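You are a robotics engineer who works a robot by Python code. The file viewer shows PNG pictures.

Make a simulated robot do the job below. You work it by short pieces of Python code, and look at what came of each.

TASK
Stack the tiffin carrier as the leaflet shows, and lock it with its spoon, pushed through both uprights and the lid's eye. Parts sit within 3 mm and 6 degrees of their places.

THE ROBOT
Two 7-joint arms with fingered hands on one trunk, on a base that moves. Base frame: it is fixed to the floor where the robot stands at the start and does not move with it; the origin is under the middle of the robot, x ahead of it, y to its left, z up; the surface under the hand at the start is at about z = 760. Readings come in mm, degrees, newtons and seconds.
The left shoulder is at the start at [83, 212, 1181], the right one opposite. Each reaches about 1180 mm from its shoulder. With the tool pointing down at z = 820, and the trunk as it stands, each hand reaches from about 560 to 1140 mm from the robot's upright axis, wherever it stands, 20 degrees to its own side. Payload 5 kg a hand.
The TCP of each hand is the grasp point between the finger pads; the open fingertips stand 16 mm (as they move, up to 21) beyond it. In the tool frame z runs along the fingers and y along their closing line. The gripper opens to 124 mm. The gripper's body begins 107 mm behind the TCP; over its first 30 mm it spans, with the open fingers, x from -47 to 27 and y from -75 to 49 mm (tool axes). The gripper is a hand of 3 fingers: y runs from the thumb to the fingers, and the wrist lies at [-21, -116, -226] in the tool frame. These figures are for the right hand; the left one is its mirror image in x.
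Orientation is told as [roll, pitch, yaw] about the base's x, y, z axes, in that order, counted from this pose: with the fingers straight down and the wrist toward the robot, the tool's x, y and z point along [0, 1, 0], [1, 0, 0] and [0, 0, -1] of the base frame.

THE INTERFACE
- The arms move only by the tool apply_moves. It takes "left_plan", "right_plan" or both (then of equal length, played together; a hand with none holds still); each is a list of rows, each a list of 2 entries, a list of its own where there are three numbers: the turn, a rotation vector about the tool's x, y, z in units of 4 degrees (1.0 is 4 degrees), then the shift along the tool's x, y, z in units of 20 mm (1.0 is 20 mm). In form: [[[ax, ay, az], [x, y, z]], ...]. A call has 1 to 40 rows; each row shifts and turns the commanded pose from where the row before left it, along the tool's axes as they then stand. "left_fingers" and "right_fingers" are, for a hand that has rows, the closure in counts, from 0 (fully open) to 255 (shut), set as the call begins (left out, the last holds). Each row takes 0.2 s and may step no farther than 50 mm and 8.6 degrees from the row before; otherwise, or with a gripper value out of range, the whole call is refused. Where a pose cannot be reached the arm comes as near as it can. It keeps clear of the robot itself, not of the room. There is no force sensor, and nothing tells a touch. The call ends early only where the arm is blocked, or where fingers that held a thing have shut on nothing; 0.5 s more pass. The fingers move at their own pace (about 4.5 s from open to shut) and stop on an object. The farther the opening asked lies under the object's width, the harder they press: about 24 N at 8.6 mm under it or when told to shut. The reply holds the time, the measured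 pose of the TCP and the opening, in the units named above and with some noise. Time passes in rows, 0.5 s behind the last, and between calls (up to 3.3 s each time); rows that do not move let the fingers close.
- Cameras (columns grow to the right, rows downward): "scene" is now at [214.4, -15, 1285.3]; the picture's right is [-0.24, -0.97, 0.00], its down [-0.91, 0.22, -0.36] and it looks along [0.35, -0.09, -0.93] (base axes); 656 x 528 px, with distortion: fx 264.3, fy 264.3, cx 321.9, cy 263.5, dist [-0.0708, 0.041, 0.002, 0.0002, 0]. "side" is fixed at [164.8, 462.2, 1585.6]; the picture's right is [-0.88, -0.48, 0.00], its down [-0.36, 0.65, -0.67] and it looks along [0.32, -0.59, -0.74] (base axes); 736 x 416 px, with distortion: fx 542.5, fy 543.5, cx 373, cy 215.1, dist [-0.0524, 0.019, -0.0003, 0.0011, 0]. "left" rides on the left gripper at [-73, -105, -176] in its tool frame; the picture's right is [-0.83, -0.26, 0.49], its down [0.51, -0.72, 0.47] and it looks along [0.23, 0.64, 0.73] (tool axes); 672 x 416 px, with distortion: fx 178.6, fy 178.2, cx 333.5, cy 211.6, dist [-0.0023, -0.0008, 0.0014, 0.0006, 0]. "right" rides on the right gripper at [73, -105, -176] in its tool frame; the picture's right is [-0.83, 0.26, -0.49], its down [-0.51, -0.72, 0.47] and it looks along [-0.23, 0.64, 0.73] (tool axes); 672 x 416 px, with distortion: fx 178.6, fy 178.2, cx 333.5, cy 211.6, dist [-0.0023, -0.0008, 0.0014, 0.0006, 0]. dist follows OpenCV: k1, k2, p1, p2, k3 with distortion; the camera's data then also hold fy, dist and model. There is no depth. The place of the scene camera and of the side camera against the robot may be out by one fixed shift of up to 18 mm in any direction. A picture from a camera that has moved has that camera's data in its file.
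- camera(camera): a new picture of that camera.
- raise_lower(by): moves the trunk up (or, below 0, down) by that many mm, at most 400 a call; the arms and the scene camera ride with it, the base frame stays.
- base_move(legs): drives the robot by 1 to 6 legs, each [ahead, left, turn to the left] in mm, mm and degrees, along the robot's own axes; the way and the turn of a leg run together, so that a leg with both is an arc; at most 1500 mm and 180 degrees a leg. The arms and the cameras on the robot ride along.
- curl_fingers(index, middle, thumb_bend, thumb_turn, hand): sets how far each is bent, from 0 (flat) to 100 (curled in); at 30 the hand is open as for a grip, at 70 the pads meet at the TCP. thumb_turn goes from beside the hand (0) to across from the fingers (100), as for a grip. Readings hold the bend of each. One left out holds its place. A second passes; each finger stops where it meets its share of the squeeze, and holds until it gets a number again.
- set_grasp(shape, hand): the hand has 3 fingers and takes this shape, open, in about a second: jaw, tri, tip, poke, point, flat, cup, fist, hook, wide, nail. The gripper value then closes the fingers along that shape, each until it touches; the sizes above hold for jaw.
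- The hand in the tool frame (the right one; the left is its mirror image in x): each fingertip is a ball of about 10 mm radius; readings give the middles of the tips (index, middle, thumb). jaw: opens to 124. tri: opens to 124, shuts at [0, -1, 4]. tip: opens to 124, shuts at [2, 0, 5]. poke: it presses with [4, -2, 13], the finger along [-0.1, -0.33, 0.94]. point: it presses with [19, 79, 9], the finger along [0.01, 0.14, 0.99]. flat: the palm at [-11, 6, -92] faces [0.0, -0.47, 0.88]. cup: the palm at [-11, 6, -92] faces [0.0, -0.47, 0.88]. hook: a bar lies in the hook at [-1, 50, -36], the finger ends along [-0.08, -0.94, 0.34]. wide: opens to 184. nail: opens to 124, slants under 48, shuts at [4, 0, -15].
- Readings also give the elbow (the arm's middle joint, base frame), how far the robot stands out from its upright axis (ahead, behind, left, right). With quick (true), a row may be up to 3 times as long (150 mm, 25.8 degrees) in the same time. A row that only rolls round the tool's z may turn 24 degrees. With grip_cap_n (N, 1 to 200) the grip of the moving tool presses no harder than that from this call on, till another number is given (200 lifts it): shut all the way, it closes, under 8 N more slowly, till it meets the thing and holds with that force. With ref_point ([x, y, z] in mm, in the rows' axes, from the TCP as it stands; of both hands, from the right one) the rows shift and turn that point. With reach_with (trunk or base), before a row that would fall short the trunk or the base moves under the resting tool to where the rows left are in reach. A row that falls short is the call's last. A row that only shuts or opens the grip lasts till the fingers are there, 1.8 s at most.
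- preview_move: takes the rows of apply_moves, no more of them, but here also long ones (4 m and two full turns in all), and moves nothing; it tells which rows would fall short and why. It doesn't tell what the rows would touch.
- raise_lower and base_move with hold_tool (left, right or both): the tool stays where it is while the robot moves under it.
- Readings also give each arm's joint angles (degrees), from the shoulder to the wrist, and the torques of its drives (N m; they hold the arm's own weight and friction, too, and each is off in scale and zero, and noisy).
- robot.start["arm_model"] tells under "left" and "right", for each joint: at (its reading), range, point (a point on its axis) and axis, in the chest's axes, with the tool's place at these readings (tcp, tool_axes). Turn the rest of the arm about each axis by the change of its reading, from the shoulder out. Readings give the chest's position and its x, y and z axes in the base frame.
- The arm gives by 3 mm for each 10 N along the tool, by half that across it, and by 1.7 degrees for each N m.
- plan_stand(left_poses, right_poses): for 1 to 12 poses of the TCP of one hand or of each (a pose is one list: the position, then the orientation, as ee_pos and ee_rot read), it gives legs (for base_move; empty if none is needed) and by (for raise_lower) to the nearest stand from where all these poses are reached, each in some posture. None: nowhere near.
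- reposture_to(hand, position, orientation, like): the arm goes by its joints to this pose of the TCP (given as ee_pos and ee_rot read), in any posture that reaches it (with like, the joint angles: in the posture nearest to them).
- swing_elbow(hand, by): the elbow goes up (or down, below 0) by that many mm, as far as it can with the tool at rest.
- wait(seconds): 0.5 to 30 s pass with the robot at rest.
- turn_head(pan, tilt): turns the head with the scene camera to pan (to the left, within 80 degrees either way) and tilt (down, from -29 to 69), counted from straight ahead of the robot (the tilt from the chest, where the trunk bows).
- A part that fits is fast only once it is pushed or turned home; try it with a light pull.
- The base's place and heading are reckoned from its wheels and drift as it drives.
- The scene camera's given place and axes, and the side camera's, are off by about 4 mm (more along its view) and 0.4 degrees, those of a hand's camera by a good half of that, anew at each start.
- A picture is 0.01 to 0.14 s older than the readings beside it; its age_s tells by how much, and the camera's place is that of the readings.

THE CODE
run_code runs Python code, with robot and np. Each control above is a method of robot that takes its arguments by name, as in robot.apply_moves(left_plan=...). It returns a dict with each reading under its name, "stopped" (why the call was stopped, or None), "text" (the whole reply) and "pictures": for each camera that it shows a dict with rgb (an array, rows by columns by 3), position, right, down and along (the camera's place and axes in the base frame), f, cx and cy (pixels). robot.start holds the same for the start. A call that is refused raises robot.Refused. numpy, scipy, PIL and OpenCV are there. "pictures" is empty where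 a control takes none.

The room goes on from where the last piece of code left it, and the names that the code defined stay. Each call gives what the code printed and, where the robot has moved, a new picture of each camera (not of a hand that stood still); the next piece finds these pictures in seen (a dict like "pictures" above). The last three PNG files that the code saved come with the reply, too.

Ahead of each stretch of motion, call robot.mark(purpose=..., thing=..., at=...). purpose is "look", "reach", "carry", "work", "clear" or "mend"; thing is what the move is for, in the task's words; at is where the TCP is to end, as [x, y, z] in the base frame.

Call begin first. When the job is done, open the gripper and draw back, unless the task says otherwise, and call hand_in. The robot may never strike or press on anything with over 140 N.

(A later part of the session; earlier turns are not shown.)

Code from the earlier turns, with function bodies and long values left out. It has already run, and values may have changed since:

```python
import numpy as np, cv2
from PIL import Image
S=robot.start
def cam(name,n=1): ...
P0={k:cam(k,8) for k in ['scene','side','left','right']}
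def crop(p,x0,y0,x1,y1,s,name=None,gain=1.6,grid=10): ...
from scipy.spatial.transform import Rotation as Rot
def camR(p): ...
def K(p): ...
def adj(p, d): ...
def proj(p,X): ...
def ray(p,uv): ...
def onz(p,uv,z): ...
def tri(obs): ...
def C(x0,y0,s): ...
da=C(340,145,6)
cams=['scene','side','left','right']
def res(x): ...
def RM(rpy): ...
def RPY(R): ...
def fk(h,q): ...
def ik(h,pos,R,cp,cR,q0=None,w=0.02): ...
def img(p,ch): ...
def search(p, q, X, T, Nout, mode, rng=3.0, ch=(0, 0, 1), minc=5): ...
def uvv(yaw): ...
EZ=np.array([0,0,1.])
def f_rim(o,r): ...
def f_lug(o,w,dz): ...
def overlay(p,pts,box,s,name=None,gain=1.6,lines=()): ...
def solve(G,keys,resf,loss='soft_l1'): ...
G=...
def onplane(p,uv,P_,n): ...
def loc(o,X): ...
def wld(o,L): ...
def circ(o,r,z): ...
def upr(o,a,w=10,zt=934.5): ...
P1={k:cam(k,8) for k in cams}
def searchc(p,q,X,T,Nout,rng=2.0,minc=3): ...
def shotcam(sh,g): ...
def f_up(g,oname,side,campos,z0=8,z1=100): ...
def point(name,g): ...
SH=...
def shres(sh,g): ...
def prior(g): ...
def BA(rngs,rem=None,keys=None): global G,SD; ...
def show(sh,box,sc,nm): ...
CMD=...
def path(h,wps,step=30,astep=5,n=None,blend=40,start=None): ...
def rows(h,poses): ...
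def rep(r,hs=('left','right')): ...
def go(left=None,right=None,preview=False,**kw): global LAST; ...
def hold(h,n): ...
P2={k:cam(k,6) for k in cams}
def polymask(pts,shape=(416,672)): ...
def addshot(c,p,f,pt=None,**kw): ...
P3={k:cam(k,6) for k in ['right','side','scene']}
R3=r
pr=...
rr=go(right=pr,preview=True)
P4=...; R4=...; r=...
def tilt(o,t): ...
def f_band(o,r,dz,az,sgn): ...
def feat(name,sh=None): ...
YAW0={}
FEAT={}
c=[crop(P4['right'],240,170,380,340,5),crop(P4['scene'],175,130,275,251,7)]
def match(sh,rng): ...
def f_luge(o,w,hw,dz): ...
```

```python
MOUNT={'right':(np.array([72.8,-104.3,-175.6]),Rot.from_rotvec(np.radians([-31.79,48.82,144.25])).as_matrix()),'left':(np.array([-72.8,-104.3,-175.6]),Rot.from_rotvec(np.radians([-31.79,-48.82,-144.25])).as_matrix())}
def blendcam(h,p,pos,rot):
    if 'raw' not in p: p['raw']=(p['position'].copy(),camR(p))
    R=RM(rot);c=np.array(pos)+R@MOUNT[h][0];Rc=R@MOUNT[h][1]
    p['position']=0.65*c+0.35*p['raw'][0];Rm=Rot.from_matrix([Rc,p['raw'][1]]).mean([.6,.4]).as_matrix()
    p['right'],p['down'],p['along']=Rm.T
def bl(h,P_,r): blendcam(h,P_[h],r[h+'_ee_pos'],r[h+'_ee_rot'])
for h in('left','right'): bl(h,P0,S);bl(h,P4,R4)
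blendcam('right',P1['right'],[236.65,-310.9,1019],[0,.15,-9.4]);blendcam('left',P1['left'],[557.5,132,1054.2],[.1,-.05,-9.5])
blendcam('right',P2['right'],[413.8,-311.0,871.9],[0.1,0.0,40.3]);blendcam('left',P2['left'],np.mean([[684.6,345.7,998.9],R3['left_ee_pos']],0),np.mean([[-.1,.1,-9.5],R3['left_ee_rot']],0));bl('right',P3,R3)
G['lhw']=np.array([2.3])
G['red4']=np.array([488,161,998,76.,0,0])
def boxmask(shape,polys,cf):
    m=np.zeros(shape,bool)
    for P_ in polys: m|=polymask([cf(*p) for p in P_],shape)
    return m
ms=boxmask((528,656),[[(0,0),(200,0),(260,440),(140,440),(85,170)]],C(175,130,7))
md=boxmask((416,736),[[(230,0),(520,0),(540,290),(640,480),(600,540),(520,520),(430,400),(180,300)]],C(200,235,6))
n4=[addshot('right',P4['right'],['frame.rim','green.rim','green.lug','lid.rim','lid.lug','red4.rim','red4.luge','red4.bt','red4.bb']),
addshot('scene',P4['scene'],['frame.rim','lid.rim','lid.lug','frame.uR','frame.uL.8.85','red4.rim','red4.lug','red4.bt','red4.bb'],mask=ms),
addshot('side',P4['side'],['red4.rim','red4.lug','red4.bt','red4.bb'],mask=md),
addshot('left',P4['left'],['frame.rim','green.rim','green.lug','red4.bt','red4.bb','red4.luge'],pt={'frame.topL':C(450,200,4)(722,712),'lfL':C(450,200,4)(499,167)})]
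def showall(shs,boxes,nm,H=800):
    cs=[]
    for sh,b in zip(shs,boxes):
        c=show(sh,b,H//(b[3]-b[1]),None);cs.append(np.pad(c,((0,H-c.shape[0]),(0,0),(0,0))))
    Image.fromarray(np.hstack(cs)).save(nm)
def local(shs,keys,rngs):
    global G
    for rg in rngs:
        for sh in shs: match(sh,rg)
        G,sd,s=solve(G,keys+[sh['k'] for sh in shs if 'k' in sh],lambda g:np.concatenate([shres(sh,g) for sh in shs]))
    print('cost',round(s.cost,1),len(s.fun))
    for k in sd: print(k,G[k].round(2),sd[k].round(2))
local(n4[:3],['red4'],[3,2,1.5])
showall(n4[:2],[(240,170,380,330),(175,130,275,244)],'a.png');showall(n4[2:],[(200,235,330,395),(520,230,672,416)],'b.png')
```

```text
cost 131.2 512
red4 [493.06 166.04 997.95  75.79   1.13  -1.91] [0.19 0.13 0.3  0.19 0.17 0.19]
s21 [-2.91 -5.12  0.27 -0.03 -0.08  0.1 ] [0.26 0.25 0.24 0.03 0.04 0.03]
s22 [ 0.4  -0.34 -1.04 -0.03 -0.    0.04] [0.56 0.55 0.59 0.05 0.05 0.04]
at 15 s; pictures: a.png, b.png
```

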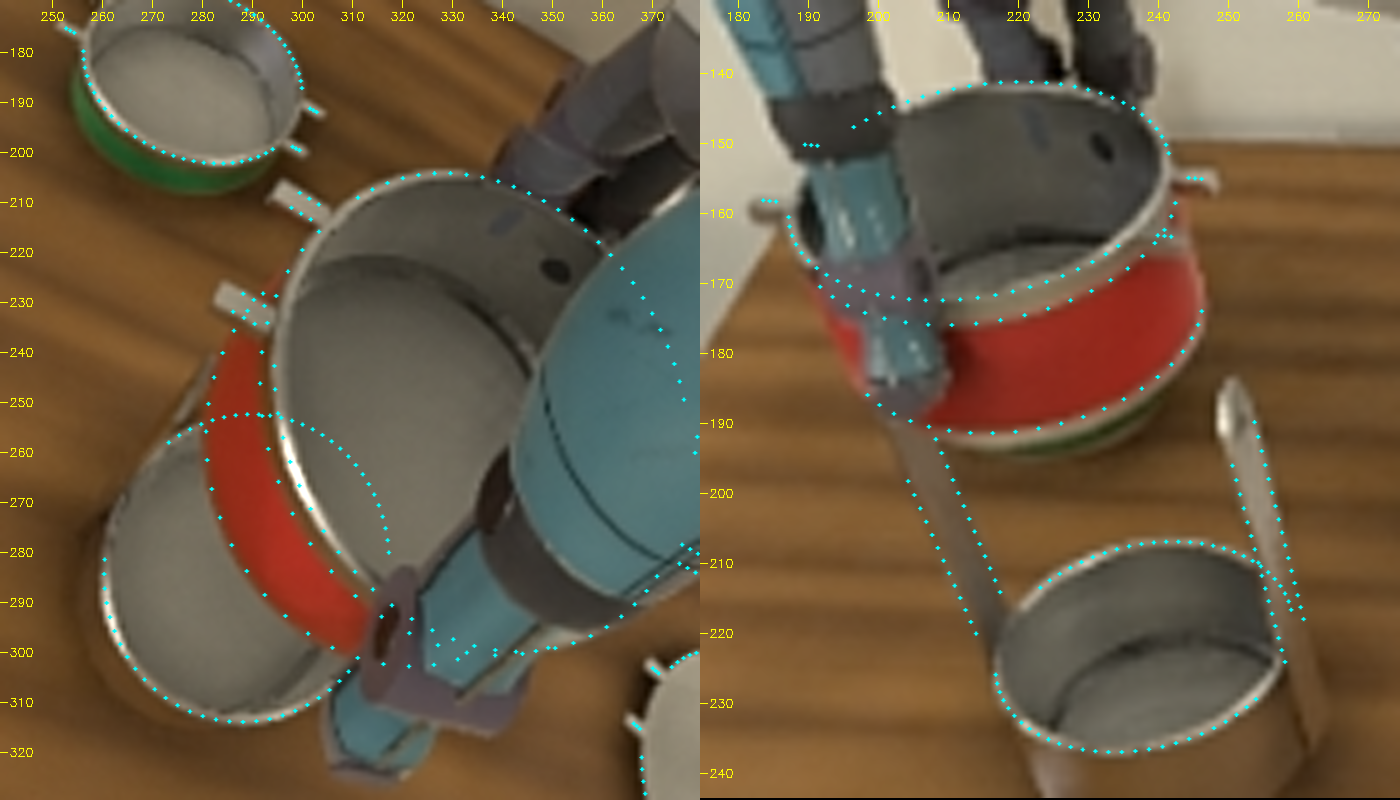

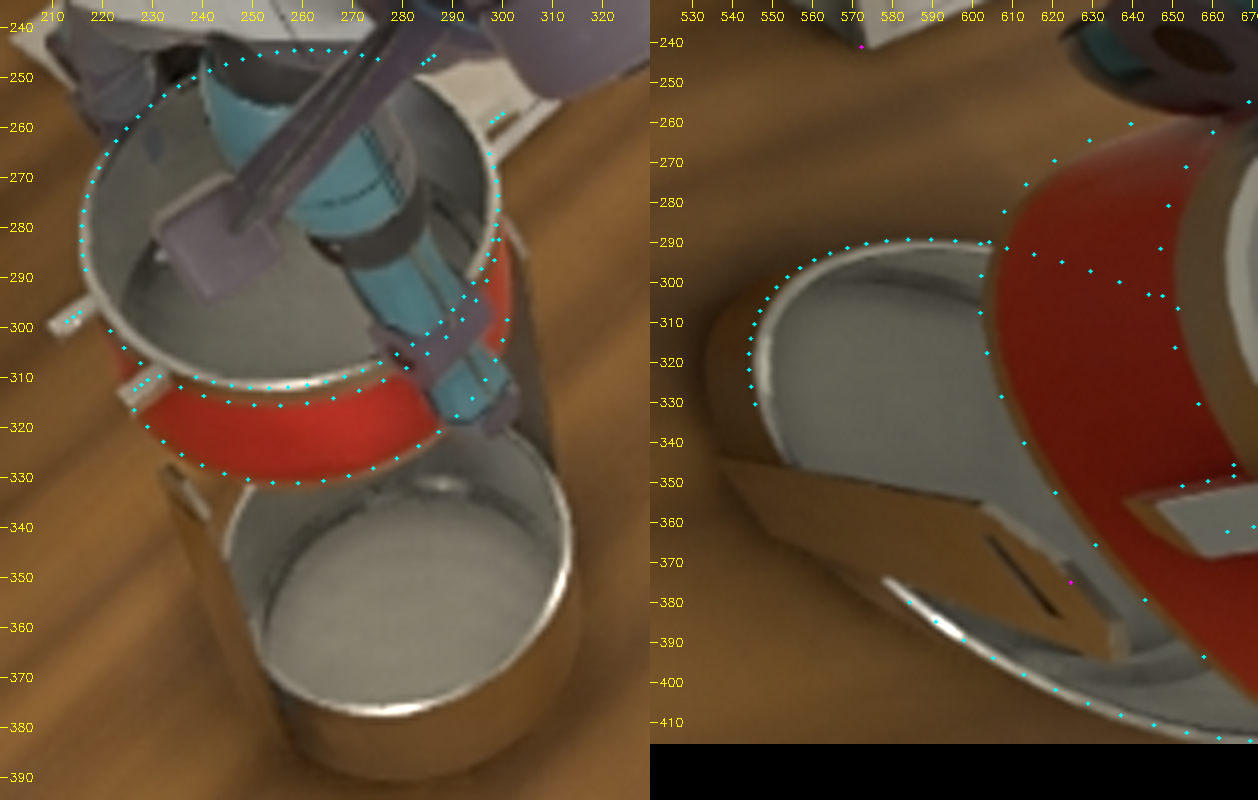

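```python
def BA(rngs,rem=None,keys=None,pr=True):
    global G,SD
    from scipy.sparse import lil_matrix
    keys=keys or list(G)
    class T(dict):
        def __getitem__(s,k): s.used.add(k);return dict.__getitem__(s,k)
    for rg in rngs:
        for sh in (SH if rem is None else rem): match(sh,rg)
        fs=[(lambda g,sh=sh:shres(sh,g)) for sh in SH]+[prior];us=[]
        for f in fs:
            t=T(G);t.used=set();f(t);us.append(t.used)
        ks=[k for k in keys if any(k in u for u in us)];ix=dict(zip(ks,np.r_[0,np.cumsum([len(G[k]) for k in ks])]));n=sum(len(G[k]) for k in ks)
        for it in range(8):
            H=np.eye(n)*1e-3;b=np.zeros(n);cost=0
            for j,(f,u) in enumerate(zip(fs,us)):
                r0=f(G);J=[];I=[]
                for k in u:
                    if k in ix:
                        for i in range(len(G[k])):
                            g=dict(G);g[k]=G[k].astype(float).copy();g[k][i]+=1e-3;J.append((f(g)-r0)/1e-3);I.append(ix[k]+i)
                w=1/(1+(r0/1.5)**2)
                if j==len(SH): w[:]=1
                elif 'k' in SH[j]: w[-6:]=1
                cost+=(w*r0**2).sum()/2
                if I: J=np.array(J).T;H[np.ix_(I,I)]+=J.T@(J*w[:,None]);b[I]+=J.T@(w*r0)
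            d=-np.linalg.solve(H,b)
            for k in ks: G[k]=G[k]+d[ix[k]:ix[k]+len(G[k])]
            if np.abs(d).max()<0.02: break
        sd=np.sqrt(np.diag(np.linalg.inv(H)));SD={k:sd[ix[k]:ix[k]+len(G[k])] for k in ks};print('cost',round(cost,1))
    if pr:
        for k in SD:
            if pr is True or k in pr: print(k,G[k].round(2),SD[k].round(2))
def shres(sh,g):
    q=shotcam(sh,g);r=[]
    for fn,uv,n,ok in sh['M']:
        e=((proj(q,feat(fn,sh)(g)[0])-uv)*n).sum(1)+(g['b_'+sh['c']][0] if ('rim' in fn and 'lid' not in fn) else 0)
        r.append(e[ok]/0.4)
    for k,uv in sh['pt'].items(): r.append((proj(q,point(k,g))[0]-uv)/0.5)
    if 'k' in sh: r+=[g[sh['k']][:3]/1.0,g[sh['k']][3:]/0.12]
    return np.concatenate(r)
BA([4,2],n4,pr=False);BA([1.5])
for sh in SH:
    if 'k' in sh: print(sh['c'],(shotcam(sh,G)['position']-sh['p']['position']).round(1),(camR(sh['p'])@G[sh['k']][:3]).round(1))
showall(n4[:2],[(240,170,380,330),(175,130,275,244)],'a.png');showall(n4[2:],[(200,235,330,395),(520,230,672,416)],'b.png')
```

```text
cost 366.2
cost 354.1
cost 346.8
frame [487.02 162.29 813.16  75.89] [0.95 0.95 1.36 0.11]
red [ 411.   -309.86  815.79  -49.52] [0.97 0.99 1.37 0.13]
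green [714.74 233.58 796.87  80.43] [1.05 1.04 1.41 0.13]
lid [ 436.3  -109.56  766.81   62.08] [0.9  0.93 1.37 0.12]
r [54.96] [0.1]
rl [55.56] [0.09]
lw [14.44] [0.05]
ldz [-1.42] [0.14]
ldzl [2.98] [0.23]
c_scene [ 4.97 10.5   1.98  0.07  0.13 -0.02] [1.44 1.45 1.42 0.09 0.09 0.1 ]
b_scene [0.42] [0.04]
c_side [ 8.92  2.19 -3.9   0.14  0.11 -0.29] [1.43 1.4  1.54 0.06 0.07 0.08]
b_side [0.46] [0.05]
c_left [-0.17 -0.09  0.13 -0.01 -0.16 -0.09] [1.13 1.11 1.18 0.09 0.09 0.09]
b_left [0.49] [0.06]
c_right [-1.71 -0.38 -1.84  0.02 -0.01 -0.12] [1.05 1.06 1.13 0.08 0.07 0.08]
b_right [0.44] [0.04]
lfL [581.24  62.27 763.18] [0.98 1.   1.55]
lfT [ 731.33   39.43 1024.29] [1.1  1.03 1.39]
lfR [ 518.95 -357.79  761.32] [1.89 1.98 2.7 ]
up [58.95  0.47 11.05] [0.13 0.12 0.09]
upz [121.17 104.01] [0.47 0.42]
e0 [3.34 4.5  0.57] [0.86 0.87 0.08]
s0 [ 0.17  0.12  1.37  0.06 -0.03  0.03] [0.83 0.83 0.69 0.08 0.08 0.09]
s1 [ 0.18 -0.1   0.18 -0.01 -0.06 -0.01] [0.73 0.74 0.67 0.07 0.08 0.08]
s2 [-0.16  0.7  -0.09  0.04 -0.02  0.1 ] [0.81 0.8  0.74 0.1  0.1  0.1 ]
s3 [-0.59  0.34 -0.65  0.    0.06 -0.04] [0.8  0.8  0.67 0.08 0.08 0.08]
s4 [ 0.43  0.9  -0.51  0.08  0.07 -0.09] [0.67 0.65 0.65 0.06 0.07 0.06]
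s5 [ 0.48 -0.21 -0.5   0.06  0.04 -0.02] [0.7  0.72 0.67 0.09 0.09 0.08]
s18 [-0.05  0.1   0.47 -0.02 -0.01 -0.04] [0.64 0.64 0.62 0.07 0.07 0.06]
s19 [-0.13 -0.38  0.5  -0.08  0.01 -0.06] [0.69 0.74 0.63 0.09 0.09 0.09]
band_r [ -8.13 -46.24] [0.21 0.26]
band_g [ -8.68 -28.  ] [0.2  0.21]
s20 [ 0.42  0.8  -0.86 -0.08 -0.01  0.02] [0.68 0.65 0.71 0.08 0.09 0.07]
lhw [2.76] [0.13]
red4 [490.71 165.07 997.88  75.86   0.86  -1.57] [0.94 0.95 1.31 0.15 0.16 0.12]
s21 [-1.51 -1.81  0.16  0.03  0.01  0.09] [0.72 0.74 0.68 0.07 0.07 0.06]
s22 [ 0.49 -0.33 -0.7  -0.05 -0.01 -0.  ] [0.83 0.82 0.72 0.08 0.08 0.08]
s24 [-0.23 -0.13  0.13 -0.02 -0.08 -0.05] [0.67 0.66 0.6  0.08 0.08 0.08]
scene [-6.1 -0.9 -7. ] [ 0.3 -0.3 -1.3]
right [4.2 6.2 0.7] [ 0.2 -0.1 -0. ]
left [ 1.5  7.4 -0.2] [-0.5  0.5 -0.2]
scene [-8.4 -3.4 -7.5] [-0.6  0.7  0.3]
right [-2.   1.7  0.9] [-1.  -0.5  0.2]
left [-0.2 -0.5  0.3] [-0.4 -0.6  0.2]
right [-2.1  0.7  0.3] [ 0.2  0.1 -0.4]
left [ 0.8  0.  -0.1] [ 0.6 -0.1 -0.1]
right [-2.8 -0.4  1.2] [-0.4 -1.1  0.5]
right [0.7 4.1 0.7] [ 1.5  1.8 -0. ]
scene [-8.  -4.6 -7. ] [-0.2 -0.5  0.8]
left [0.5 0.2 0.1] [0.3 0.1 0.1]
at 15 s; pictures: a.png, b.png
```

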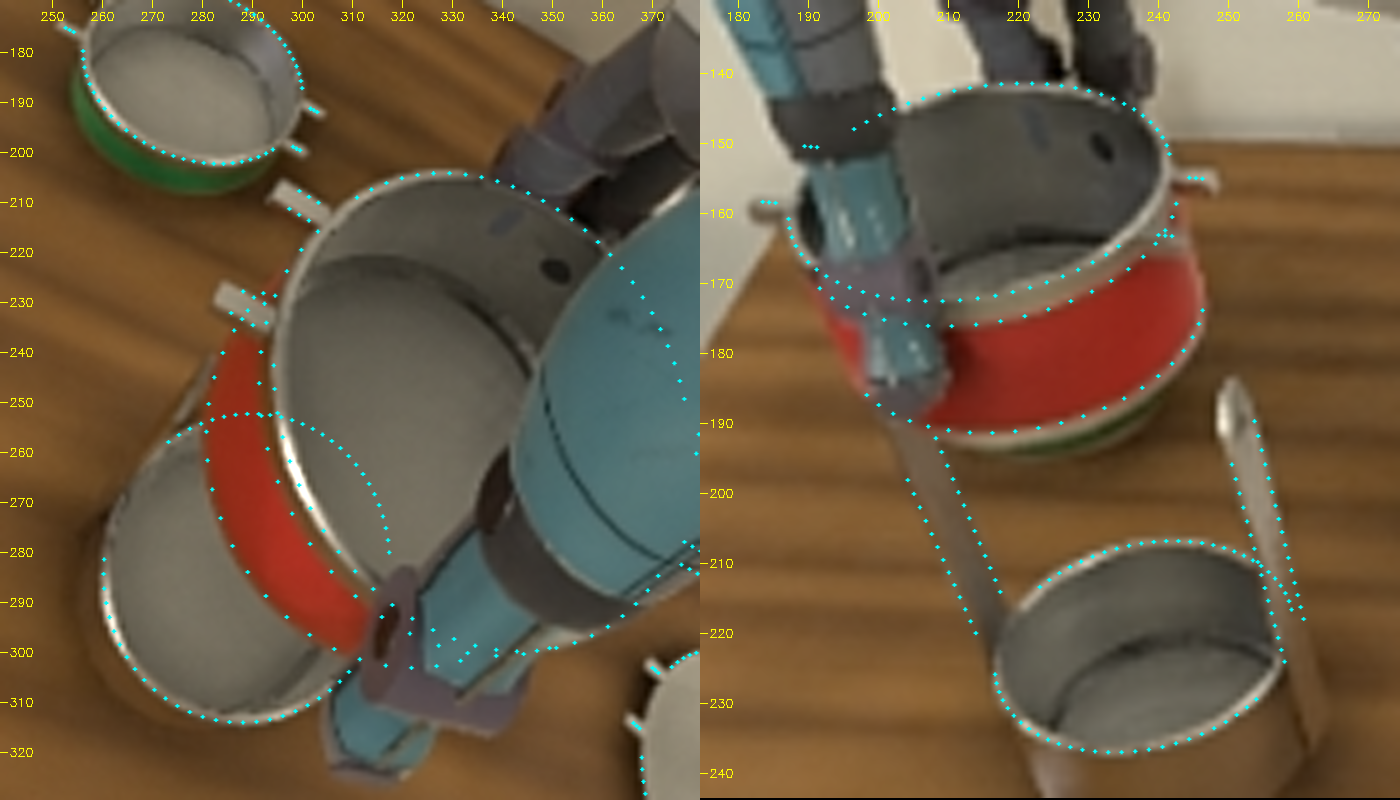

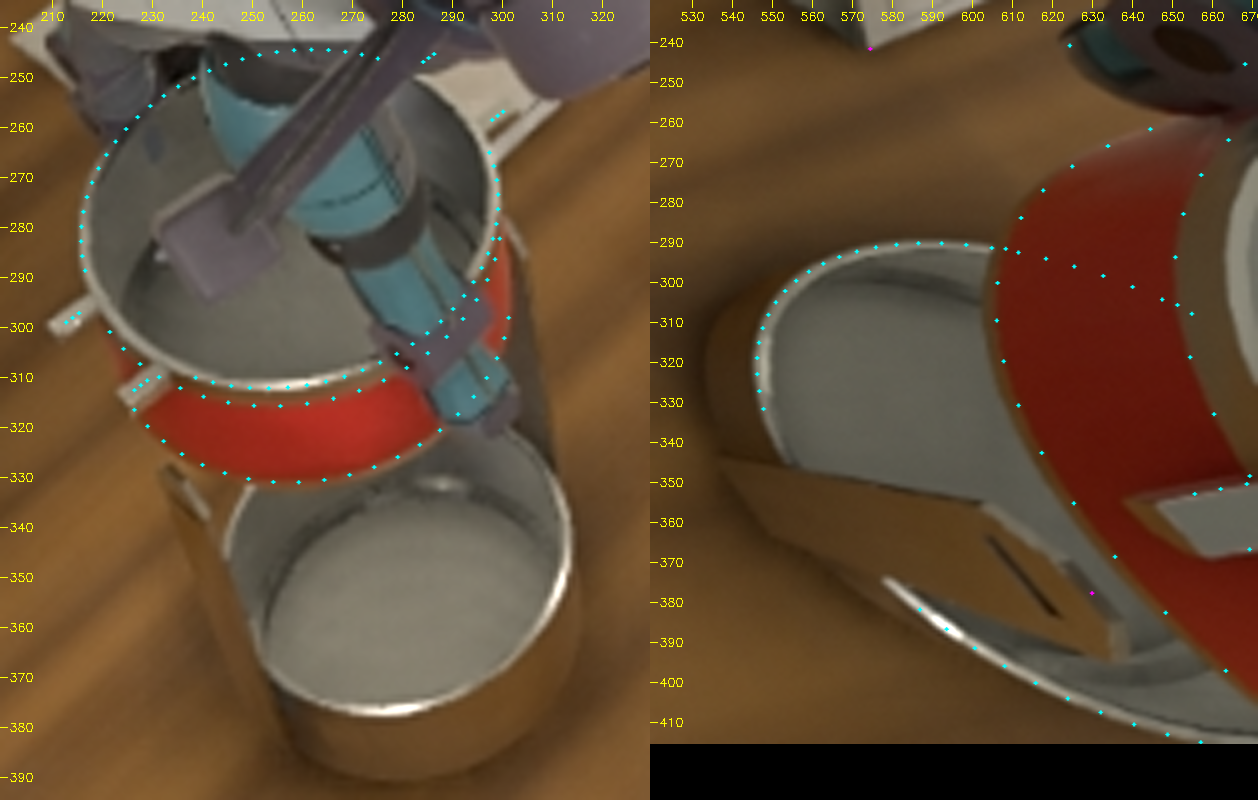

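```python
def objR(o):
    R=Rot.from_euler('z',o[3],degrees=True).as_matrix()
    return R if len(o)<6 else Rot.from_rotvec(np.radians([o[4],o[5],0])).as_matrix()@R
def retarget(h,cur,des):
    Rd=objR(np.array(des,float))@objR(cur).T
    return list(np.array(des[:3])+Rd@(CMD[h][0]-cur[:3]))+list(RPY(Rd@CMD[h][1]))
u,v=uvv(G['lid'][3])
for d in(3,5,7):
    print(d,loc(G['lid'],onplane(shotcam(SH[10],G),[C(215,0,6)(411,840)],G['lid'][:3]-d*u,u)).round(1),loc(G['lid'],onplane(shotcam(SH[1],G),[da(268,651)],G['lid'][:3]+d*u,u)).round(1),loc(G['lid'],onplane(shotcam(SH[7],G),[C(320,220,4)(910,215)],G['lid'][:3]+d*u,u)).round(1))
F=G['frame']
w1=retarget('right',G['red4'],[F[0],F[1],994,F[3]]);w2=retarget('right',G['red4'],[F[0],F[1],945,F[3]])
print(np.round(w1,1),np.round(w2,1))
p1=path('right',[w1],n=2);pr=p1+path('right',[w2],n=6,start=p1[-1])
robot.mark(purpose="carry",thing="red tin",at=[486,160,852])
r=go(right=pr)
def snap(r,n=6):
    P_={k:cam(k,n) for k in cams}
    for h in('left','right'): bl(h,P_,r)
    return P_
P5=snap(r)
G['red5']=np.array([F[0],F[1],945,F[3],0,0])
n5=[addshot('right',P5['right'],['green.rim','green.lug','lid.rim','lid.lug','red5.rim','red5.luge','red5.bt','red5.bb']),
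addshot('scene',P5['scene'],['frame.rim','lid.rim','lid.lug','frame.uR','red5.rim','red5.lug','red5.bt','red5.bb']),
addshot('side',P5['side'],['red5.rim','red5.lug','red5.bt','red5.bb']),
addshot('left',P5['left'],['frame.rim','green.rim','green.lug','red5.bt','red5.bb','red5.luge','red5.rim'],pt={'lfL':C(450,200,4)(499,167)})]
local(n5,['red5'],[3,2,1.5]);print(F)
showall(n5[:2],[(240,170,380,330),(175,140,275,254)],'a.png');showall(n5[2:],[(200,235,330,395),(520,230,672,416)],'b.png')
```

```text
3 [[ -3.    1.  779.5]] [[  3.   -3.4 774.9]] [[  3.   -0.8 770.2]]
5 [[ -5.    1.2 781.1]] [[  5.   -0.6 779.3]] [[  5.    0.2 775.8]]
7 [[ -7.    1.5 782.6]] [[  7.    2.2 783.7]] [[  7.    1.2 781.4]]
[485.5 159.6 983.2  -1.2   1.3 -14.1] [485.5 159.6 934.2  -1.2   1.3 -14.1]
t 16.9 stopped None chest [-185.1, 31.5, 1190.2]
right [487.1, 160.1, 934.4] [-1.3, 1.4, -13.8] err [1.6 0.5 0.2] [-0.06  0.1   0.28] w 110.8 elbow [266.9, -257.7, 1128.6] 
   q [114.7, 4.2, -85.0, 94.6, 48.0, -97.5, 90.0] tq [44.3, -1.5, 21.72, 1.54, -1.47, 0.21, 0.01] 
   tips [[8.9, 61.4, 5.7], [-16.2, 58.7, 4.8], [0.7, -69.2, 3.6]] [36.0, 38.0, 32.0, 98.0]
cost 125.3 626
red5 [487.35 162.55 946.3   75.89   0.29  -0.22] [0.12 0.12 0.22 0.09 0.12 0.1 ]
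s25 [-0.86 -0.91  0.03  0.08 -0.03  0.11] [0.29 0.24 0.28 0.03 0.05 0.03]
s26 [-0.1   1.01  0.08  0.07  0.01  0.02] [0.76 0.83 0.57 0.07 0.06 0.04]
s28 [ 0.17  0.62 -0.14  0.07 -0.14 -0.06] [0.46 0.41 0.32 0.05 0.07 0.06]
[487.02212762 162.29198913 813.16139968  75.89212523]
at 17 s; pictures: scene, right, side, a.png, b.png
```

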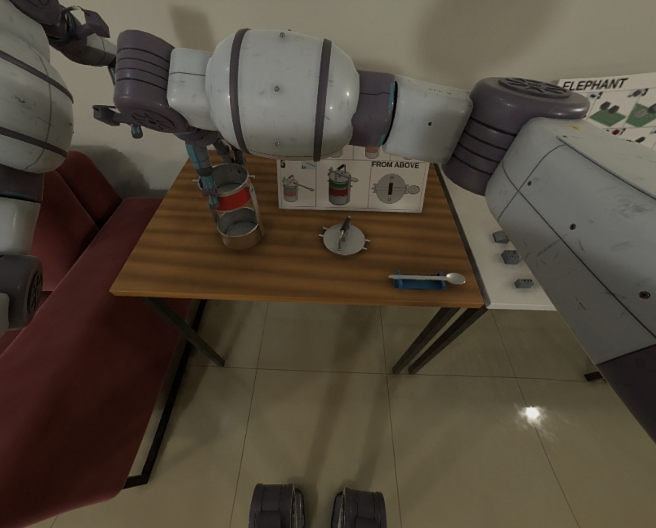

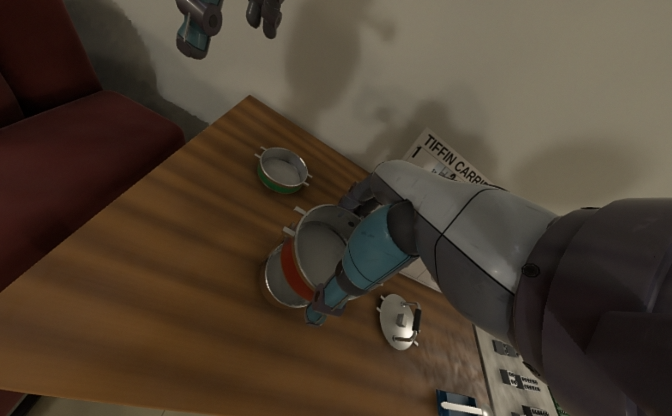

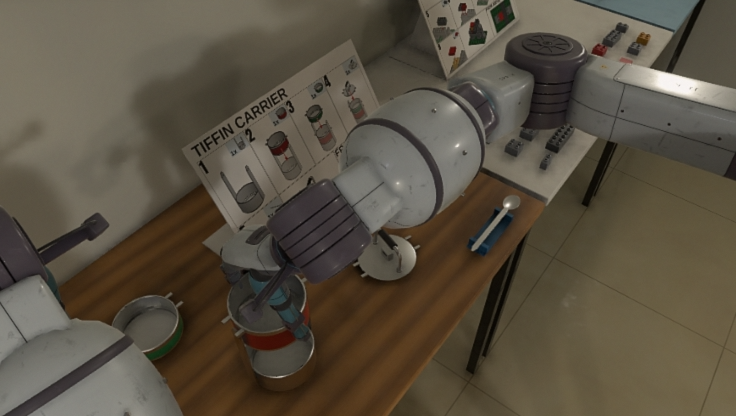

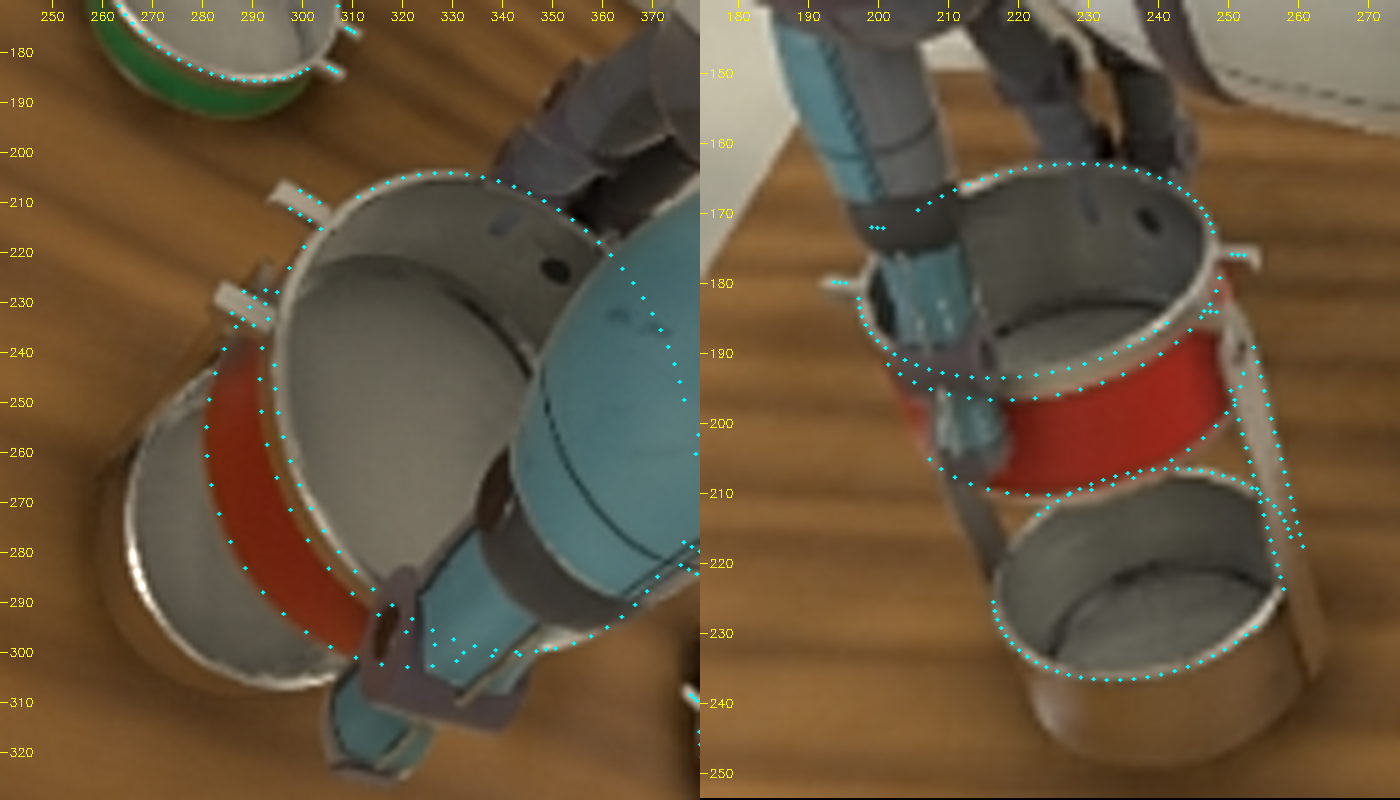

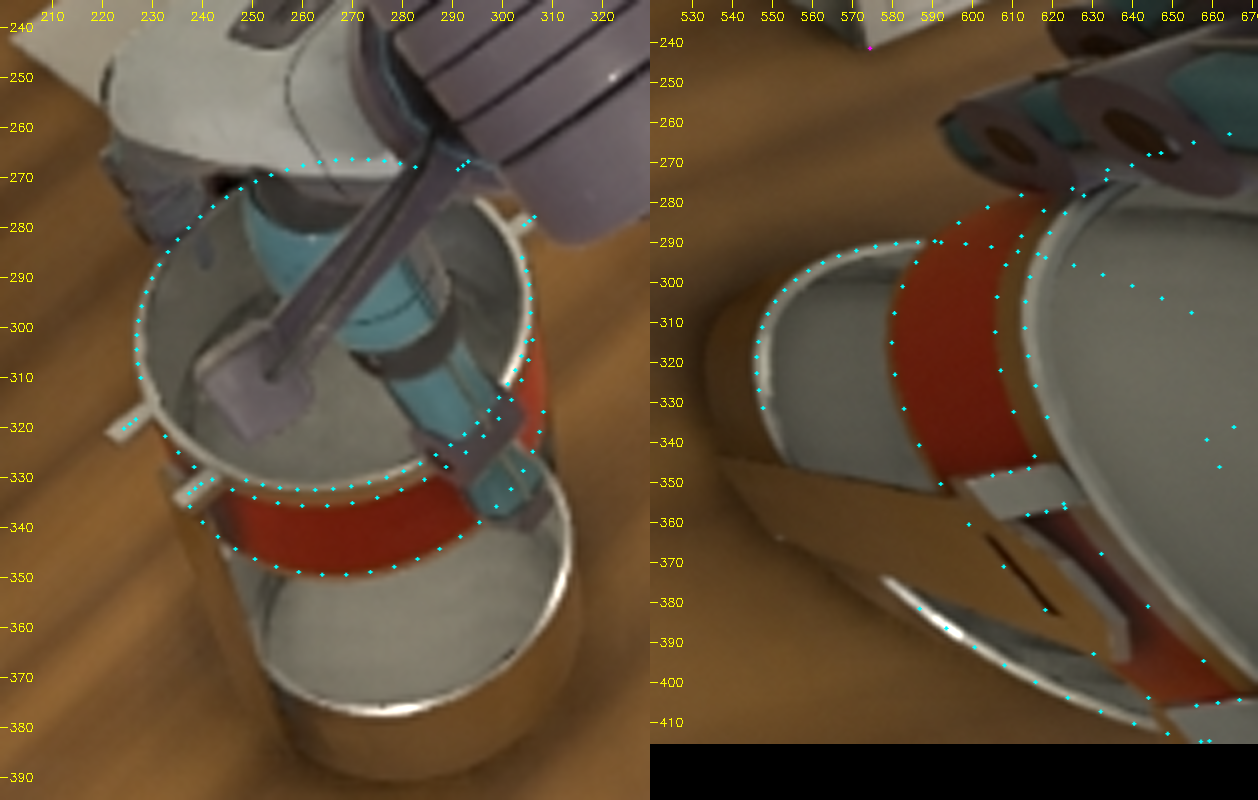

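```python
w=retarget('right',G['red5'],[F[0],F[1],864.5,F[3]])
r=go(right=path('right',[w],n=10))
P6=snap(r)
def fit4(P_,name,init,h,extra=('lid.rim','lid.lug'),use=cams,rngs=(3,2,1.5),fx=None):
    G[name]=np.array(init,float);o=[]
    for c in use:
        f=[name+'.rim',name+('.luge' if c in('left','right') else '.lug')]+([name+'.bt',name+'.bb'] if name[0]!='l' else [])
        if c!='side': f+=list((fx or {}).get(c,extra))
        o.append(addshot(c,P_[c],f,pt=dict((fx or {}).get(c+'_pt',{}))))
    local(o,[name],rngs);return o
n6=fit4(P6,'red6',[F[0],F[1],865,F[3],0,0],'right',fx={'left':['green.rim','green.lug'],'left_pt':{'lfL':C(450,200,4)(499,167)},'right':['green.rim','green.lug','lid.rim','lid.lug']})
showall([n6[3],n6[0]],[(240,170,380,330),(185,150,285,264)],'a.png');showall(n6[1:3],[(200,235,330,395),(520,230,672,416)],'b.png')
```

```text
t 19.3 stopped None chest [-185.5, 31.2, 1191.5]
right [486.3, 159.6, 853.7] [-1.2, 1.2, -14.0] err [1.2 0.4 1.3] [ 0.28 -0.34  0.08] w 111.0 elbow [259.5, -256.7, 1086.3] 
   q [109.5, 4.3, -89.2, 93.3, 42.6, -93.4, 91.7] tq [41.26, -2.28, 19.59, 3.04, -0.92, 0.24, -0.09] 
   tips [[8.5, 61.5, 6.6], [-16.2, 58.7, 4.8], [-0.5, -67.7, 4.6]] [35.0, 38.0, 33.0, 98.0]
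cost 107.2 517
red6 [487.01 162.54 865.16  75.91   0.63   0.16] [0.16 0.16 0.37 0.11 0.16 0.13]
s29 [ 0.02  0.29  0.29 -0.    0.03 -0.  ] [0.82 0.79 0.73 0.07 0.07 0.05]
s31 [-0.16 -0.01  0.4   0.03 -0.08  0.02] [0.57 0.58 0.47 0.07 0.08 0.08]
s32 [-1.47 -1.17  0.52 -0.   -0.09 -0.05] [0.36 0.29 0.25 0.04 0.06 0.02]
at 19 s; pictures: scene, right, side, a.png, b.png
```

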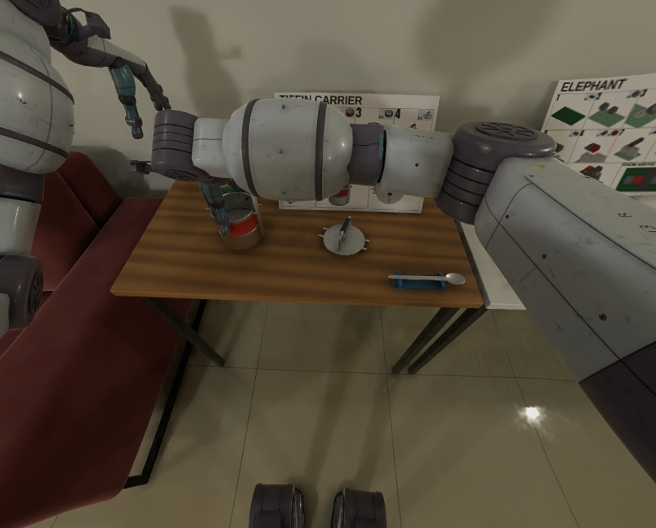

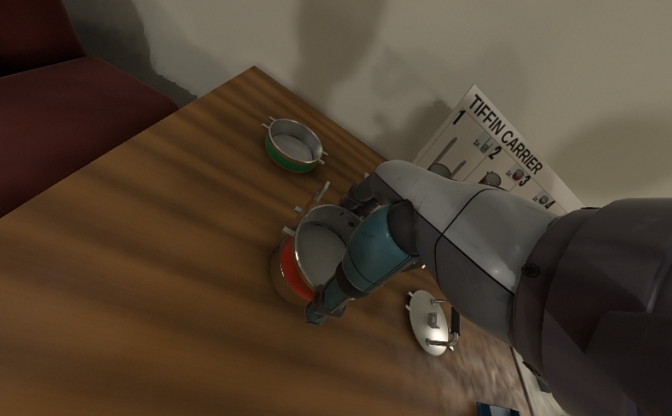

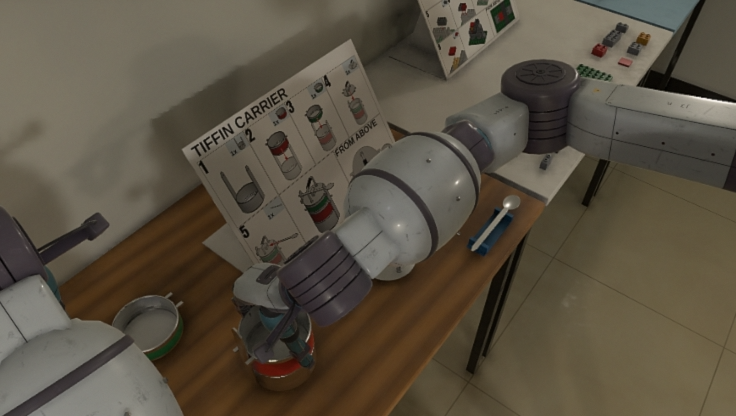

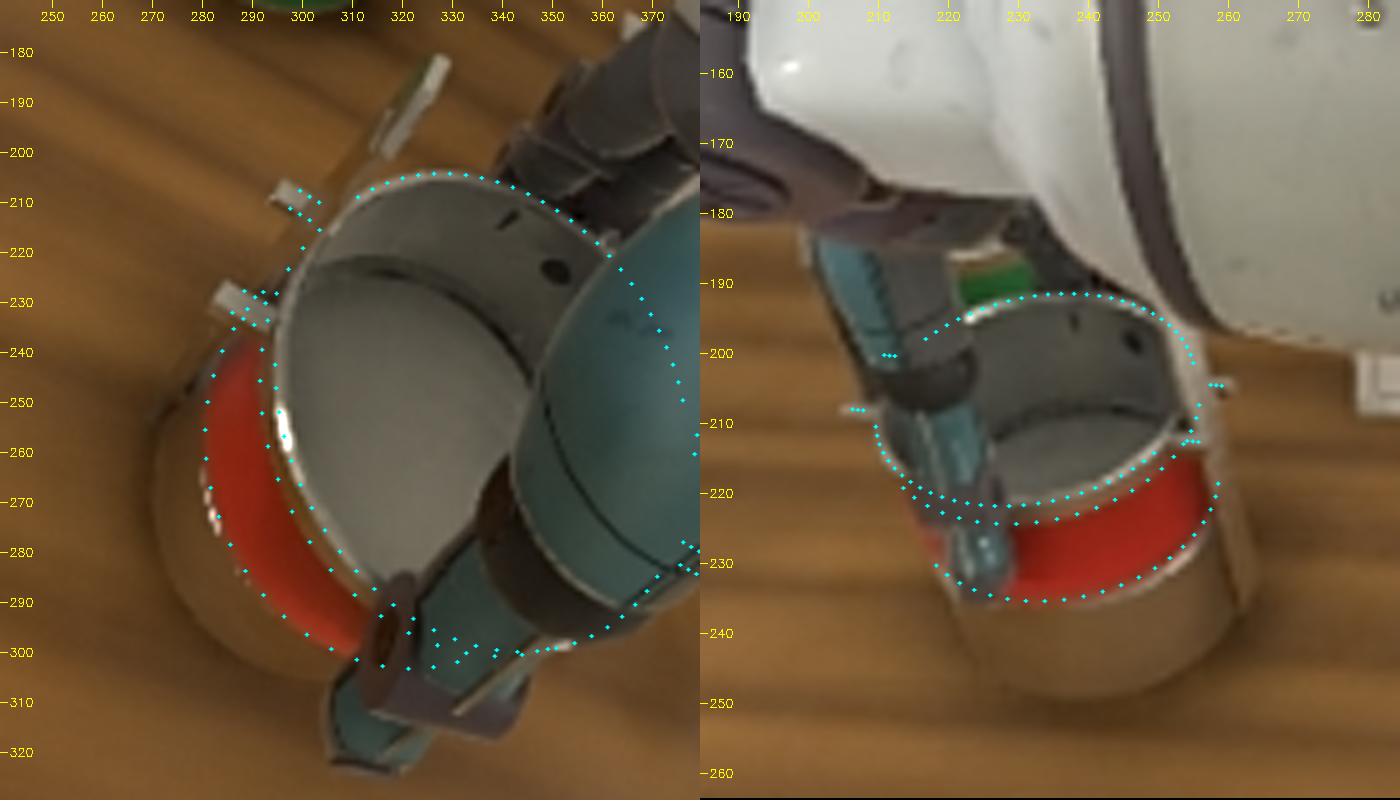

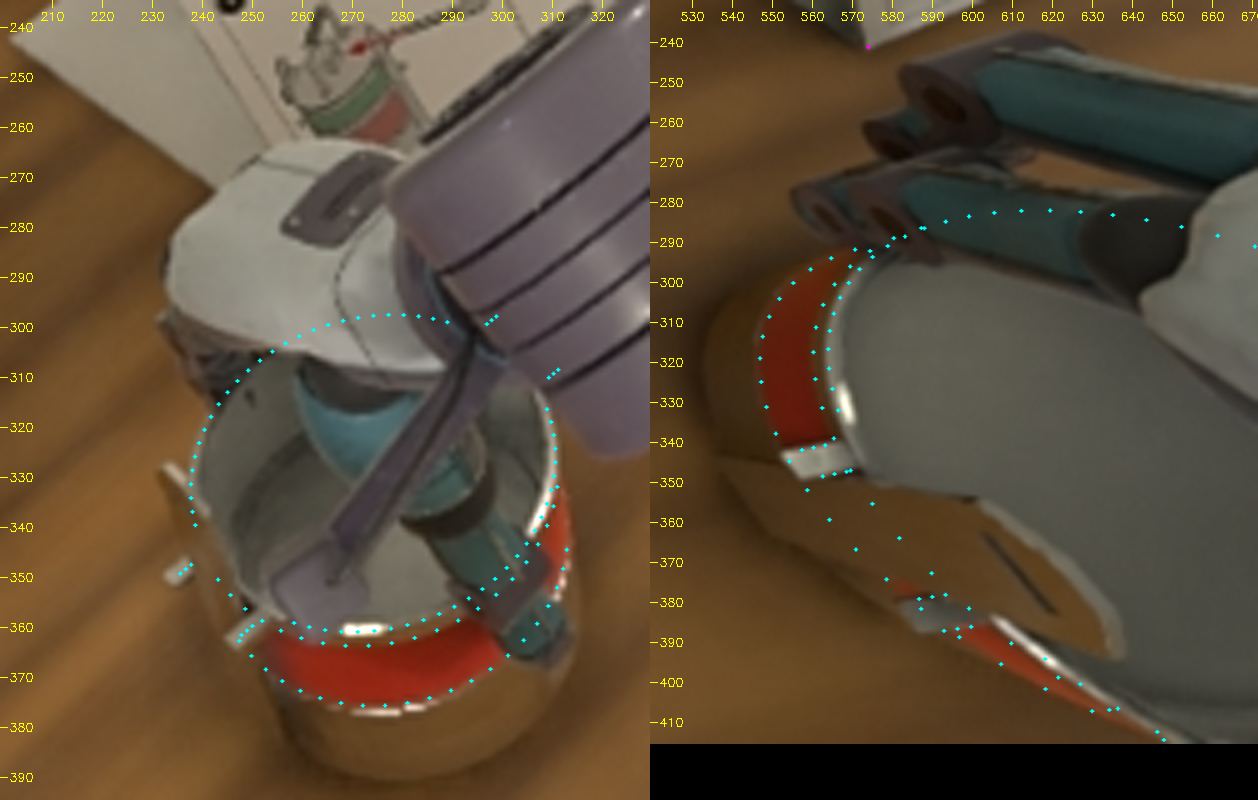

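```python
robot.mark(purpose="clear",thing="red tin",at=[485,159,975])
r=go(right=hold('right',1),right_fingers=0)
c=CMD['right'][0]
r=go(right=path('right',[[c[0],c[1],975,0,0,-14]],n=7))
pr=path('right',[[455,-20,975,0,0,35],[436,-110,890,0,0,62]],n=17)
pl=hold('left',3)+path('left',[[716,240,930,0,0,-9.6],[716.8,231.8,845,0,0,-9.6]],n=14)
rr=go(pl,pr,preview=True)
if 'every row is in reach' in rr['text']:
    robot.mark(purpose="reach",thing="green tin",at=[717,232,785])
    r=go(pl,pr,right_fingers=150)
    P7=snap(r);R7=r
```

```text
t 21.2 stopped None chest [-185.1, 31.3, 1191.5]
right [486.6, 160.5, 852.9] [-1.2, 1.3, -13.9] err [1.5 1.3 0.5] [ 0.3  -0.24  0.18] w 116.1 elbow [256.7, -259.1, 1084.5] 
   q [109.4, 4.3, -89.2, 93.3, 42.7, -93.4, 91.7] tq [42.89, -2.37, 20.88, 2.98, -1.22, 0.08, -0.07] 
   tips [[7.8, 70.5, 5.1], [-15.4, 71.4, 4.4], [0.1, -73.0, 1.6]] [31.0, 30.0, 34.0, 97.0]
t 23.0 stopped None chest [-185.6, 31.9, 1191.6]
right [486.1, 159.6, 974.9] [0.0, 0.0, -13.9] err [ 1.   0.4 -0.1] [0.  0.  0.1] w 116.1 elbow [267.4, -261.3, 1147.3] 
   q [116.6, 4.6, -82.6, 96.0, 48.7, -99.1, 89.9] tq [43.16, 0.19, 21.09, 1.44, -1.19, 0.16, -0.07] 
   tips [[7.8, 70.5, 5.1], [-15.4, 71.4, 4.4], [0.1, -73.0, 1.6]] [31.0, 30.0, 34.0, 97.0]
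every row is in reach
left fingertips at the last pose, as now bent (base frame): [[786.0, 211.0, 841.0], [790.0, 235.0, 840.0], [646.0, 243.0, 843.0]]
right fingertips at the last pose, as now bent (base frame): [[463.0, -44.0, 886.0], [484.0, -54.0, 885.0], [403.0, -174.0, 888.0]]
t 26.9 stopped None chest [-185.3, 31.7, 1191.9]
left [717.3, 229.7, 845.3] [0.0, 0.0, -9.5] err [ 0.5 -2.1  0.3] [0.  0.  0.1] w 123.4 elbow [215.9, 406.6, 904.3] 
   q [75.9, 29.4, -19.5, 80.4, 30.8, -79.6, 12.0] tq [47.96, 15.1, 11.8, 16.5, -0.14, 2.12, 0.49] 
   tips [[-9.5, 69.8, 4.2], [15.7, 70.8, 5.1], [0.4, -71.5, 1.5]] [30.0, 30.0, 30.0, 97.0]
right [436.1, -108.8, 889.8] [0.1, 0.0, 62.1] err [ 0.1  1.2 -0.2] [0.05 0.09 0.1 ] w 52.1 elbow [97.9, -545.3, 1094.4] 
   q [106.5, 44.3, -78.8, 106.3, 88.0, -57.4, -12.8] tq [39.03, 3.47, 21.84, 3.08, 0.4, 1.08, -0.03] 
   tips [[9.7, 35.1, 5.0], [-15.7, 34.6, 4.4], [-0.5, -36.3, 4.5]] [54.0, 54.0, 53.0, 100.0]
at 27 s; pictures: scene, right, left, side
```

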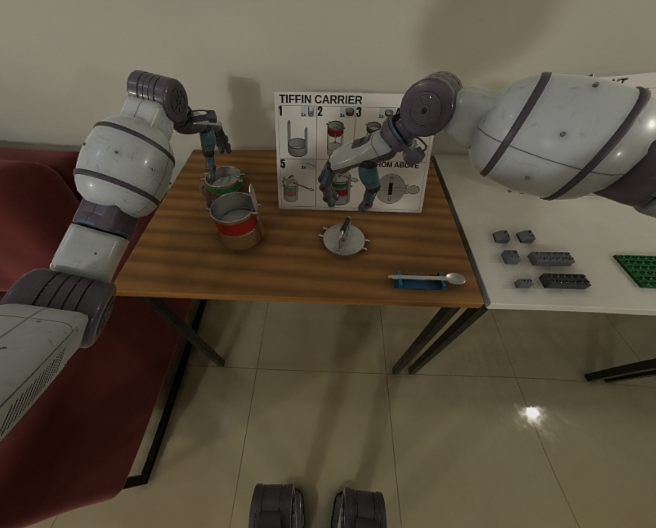

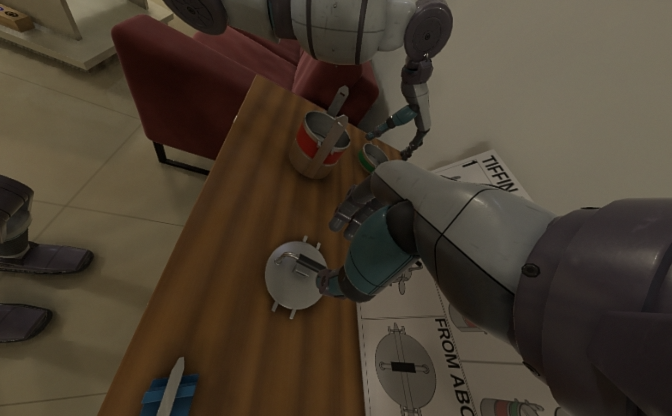

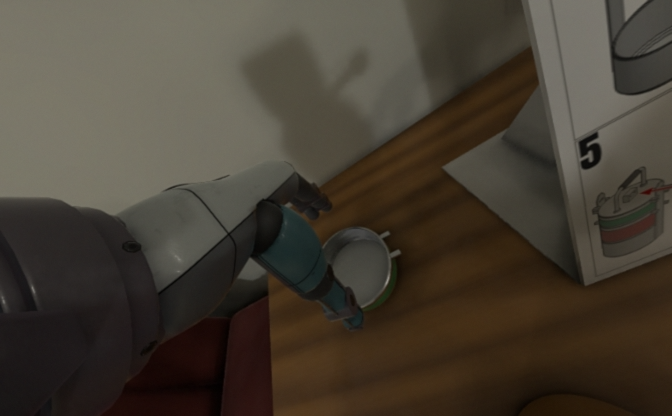

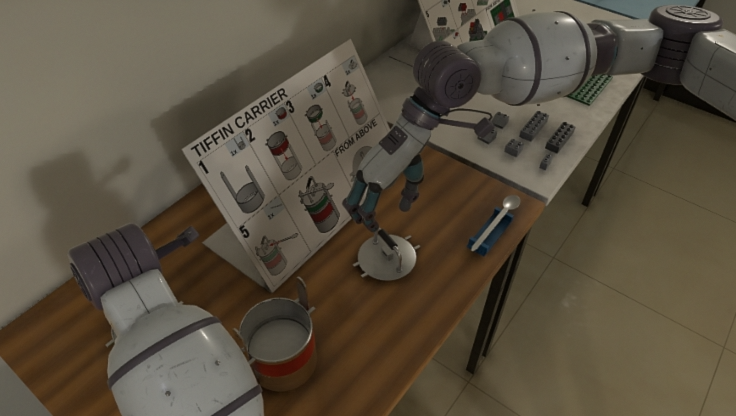

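```python
G['red7']=np.array([F[0],F[1],865,F[3],0,0])
MK2=polymask([[325,215],[375,155],[671,195],[671,415],[520,415],[500,340],[415,265],[360,305],[312,292],[315,270],[345,258],[350,240],[328,235]])
n7=[addshot('left',P7['left'],['green.rim','green.luge'],pt={'lfL':np.array([584.5,284.5])}),
addshot('right',P7['right'],['lid.rim','lid.luge','red7.rim','red7.lug','red7.bt','red7.bb','frame.uR'],mask=MK2),
addshot('scene',P7['scene'],['lid.rim','lid.lug','red7.rim','red7.lug','red7.bt','red7.bb','frame.uR']),
addshot('side',P7['side'],['red7.rim','red7.lug','red7.bt','red7.bb'])]
n7[0]['pt']={}
BA([3,1.5],n7,pr=['frame','red7','green','lid','c_left','c_right']+[s['k'] for s in n7[:3]])
W=np.array(R7['left_ee_pos'])+RM(R7['left_ee_rot'])@[21,-116,-226];E=np.array(R7['left_elbow']);d=(E-W)/np.linalg.norm(E-W)
a1=np.cross(d,EZ);a1/=np.linalg.norm(a1);a2=np.cross(d,a1);A=np.radians(np.arange(0,361,10))[:,None]
rings=[W+d*s_+r_*(np.cos(A)*a1+np.sin(A)*a2) for s_,r_ in[(100,55),(130,68),(175,74),(220,68)]]
c1=overlay(P7['right'],[],(220,0,470,200),4,lines=[(proj(shotcam(n7[1],G),l),(0,255,255)) for l in rings])
c2=overlay(P7['scene'],[],(50,60,280,260),4,lines=[(proj(shotcam(n7[2],G),l),(0,255,255)) for l in rings])
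Image.fromarray(np.hstack([c1,c2])).save('a.png')
W2=W-[0,0,60];E2=E+[-12,-15,-22];d=(E2-W2)/np.linalg.norm(E2-W2);x=point('frame.topL',G)-W2;print(x@d,np.linalg.norm(x-d*(x@d)))
```

```text
cost 560.5
cost 530.9
frame [485.78 161.63 813.41  75.88] [0.75 0.74 1.28 0.11]
green [713.51 233.01 797.04  80.46] [0.8  0.77 1.31 0.11]
lid [ 435.18 -110.29  767.24   62.08] [0.71 0.73 1.29 0.1 ]
c_left [ 0.28  0.27 -0.6  -0.02 -0.16 -0.13] [0.98 0.96 1.09 0.08 0.08 0.08]
c_right [-1.58  0.09 -2.36  0.   -0.04 -0.14] [0.92 0.92 1.04 0.06 0.06 0.07]
red7 [483.95 161.8  865.81  76.15   0.19   0.04] [0.77 0.76 1.29 0.22 0.18 0.15]
s33 [-0.    0.22  1.01 -0.01  0.04  0.01] [0.62 0.61 0.67 0.11 0.11 0.11]
s34 [ 0.7   0.29  0.91 -0.09  0.    0.05] [0.7  0.71 0.6  0.09 0.09 0.06]
s35 [ 0.25  0.16 -0.35  0.   -0.    0.02] [0.83 0.81 0.71 0.08 0.08 0.06]
105.59641200127 92.70340606108287
at 27 s; pictures: a.png
```

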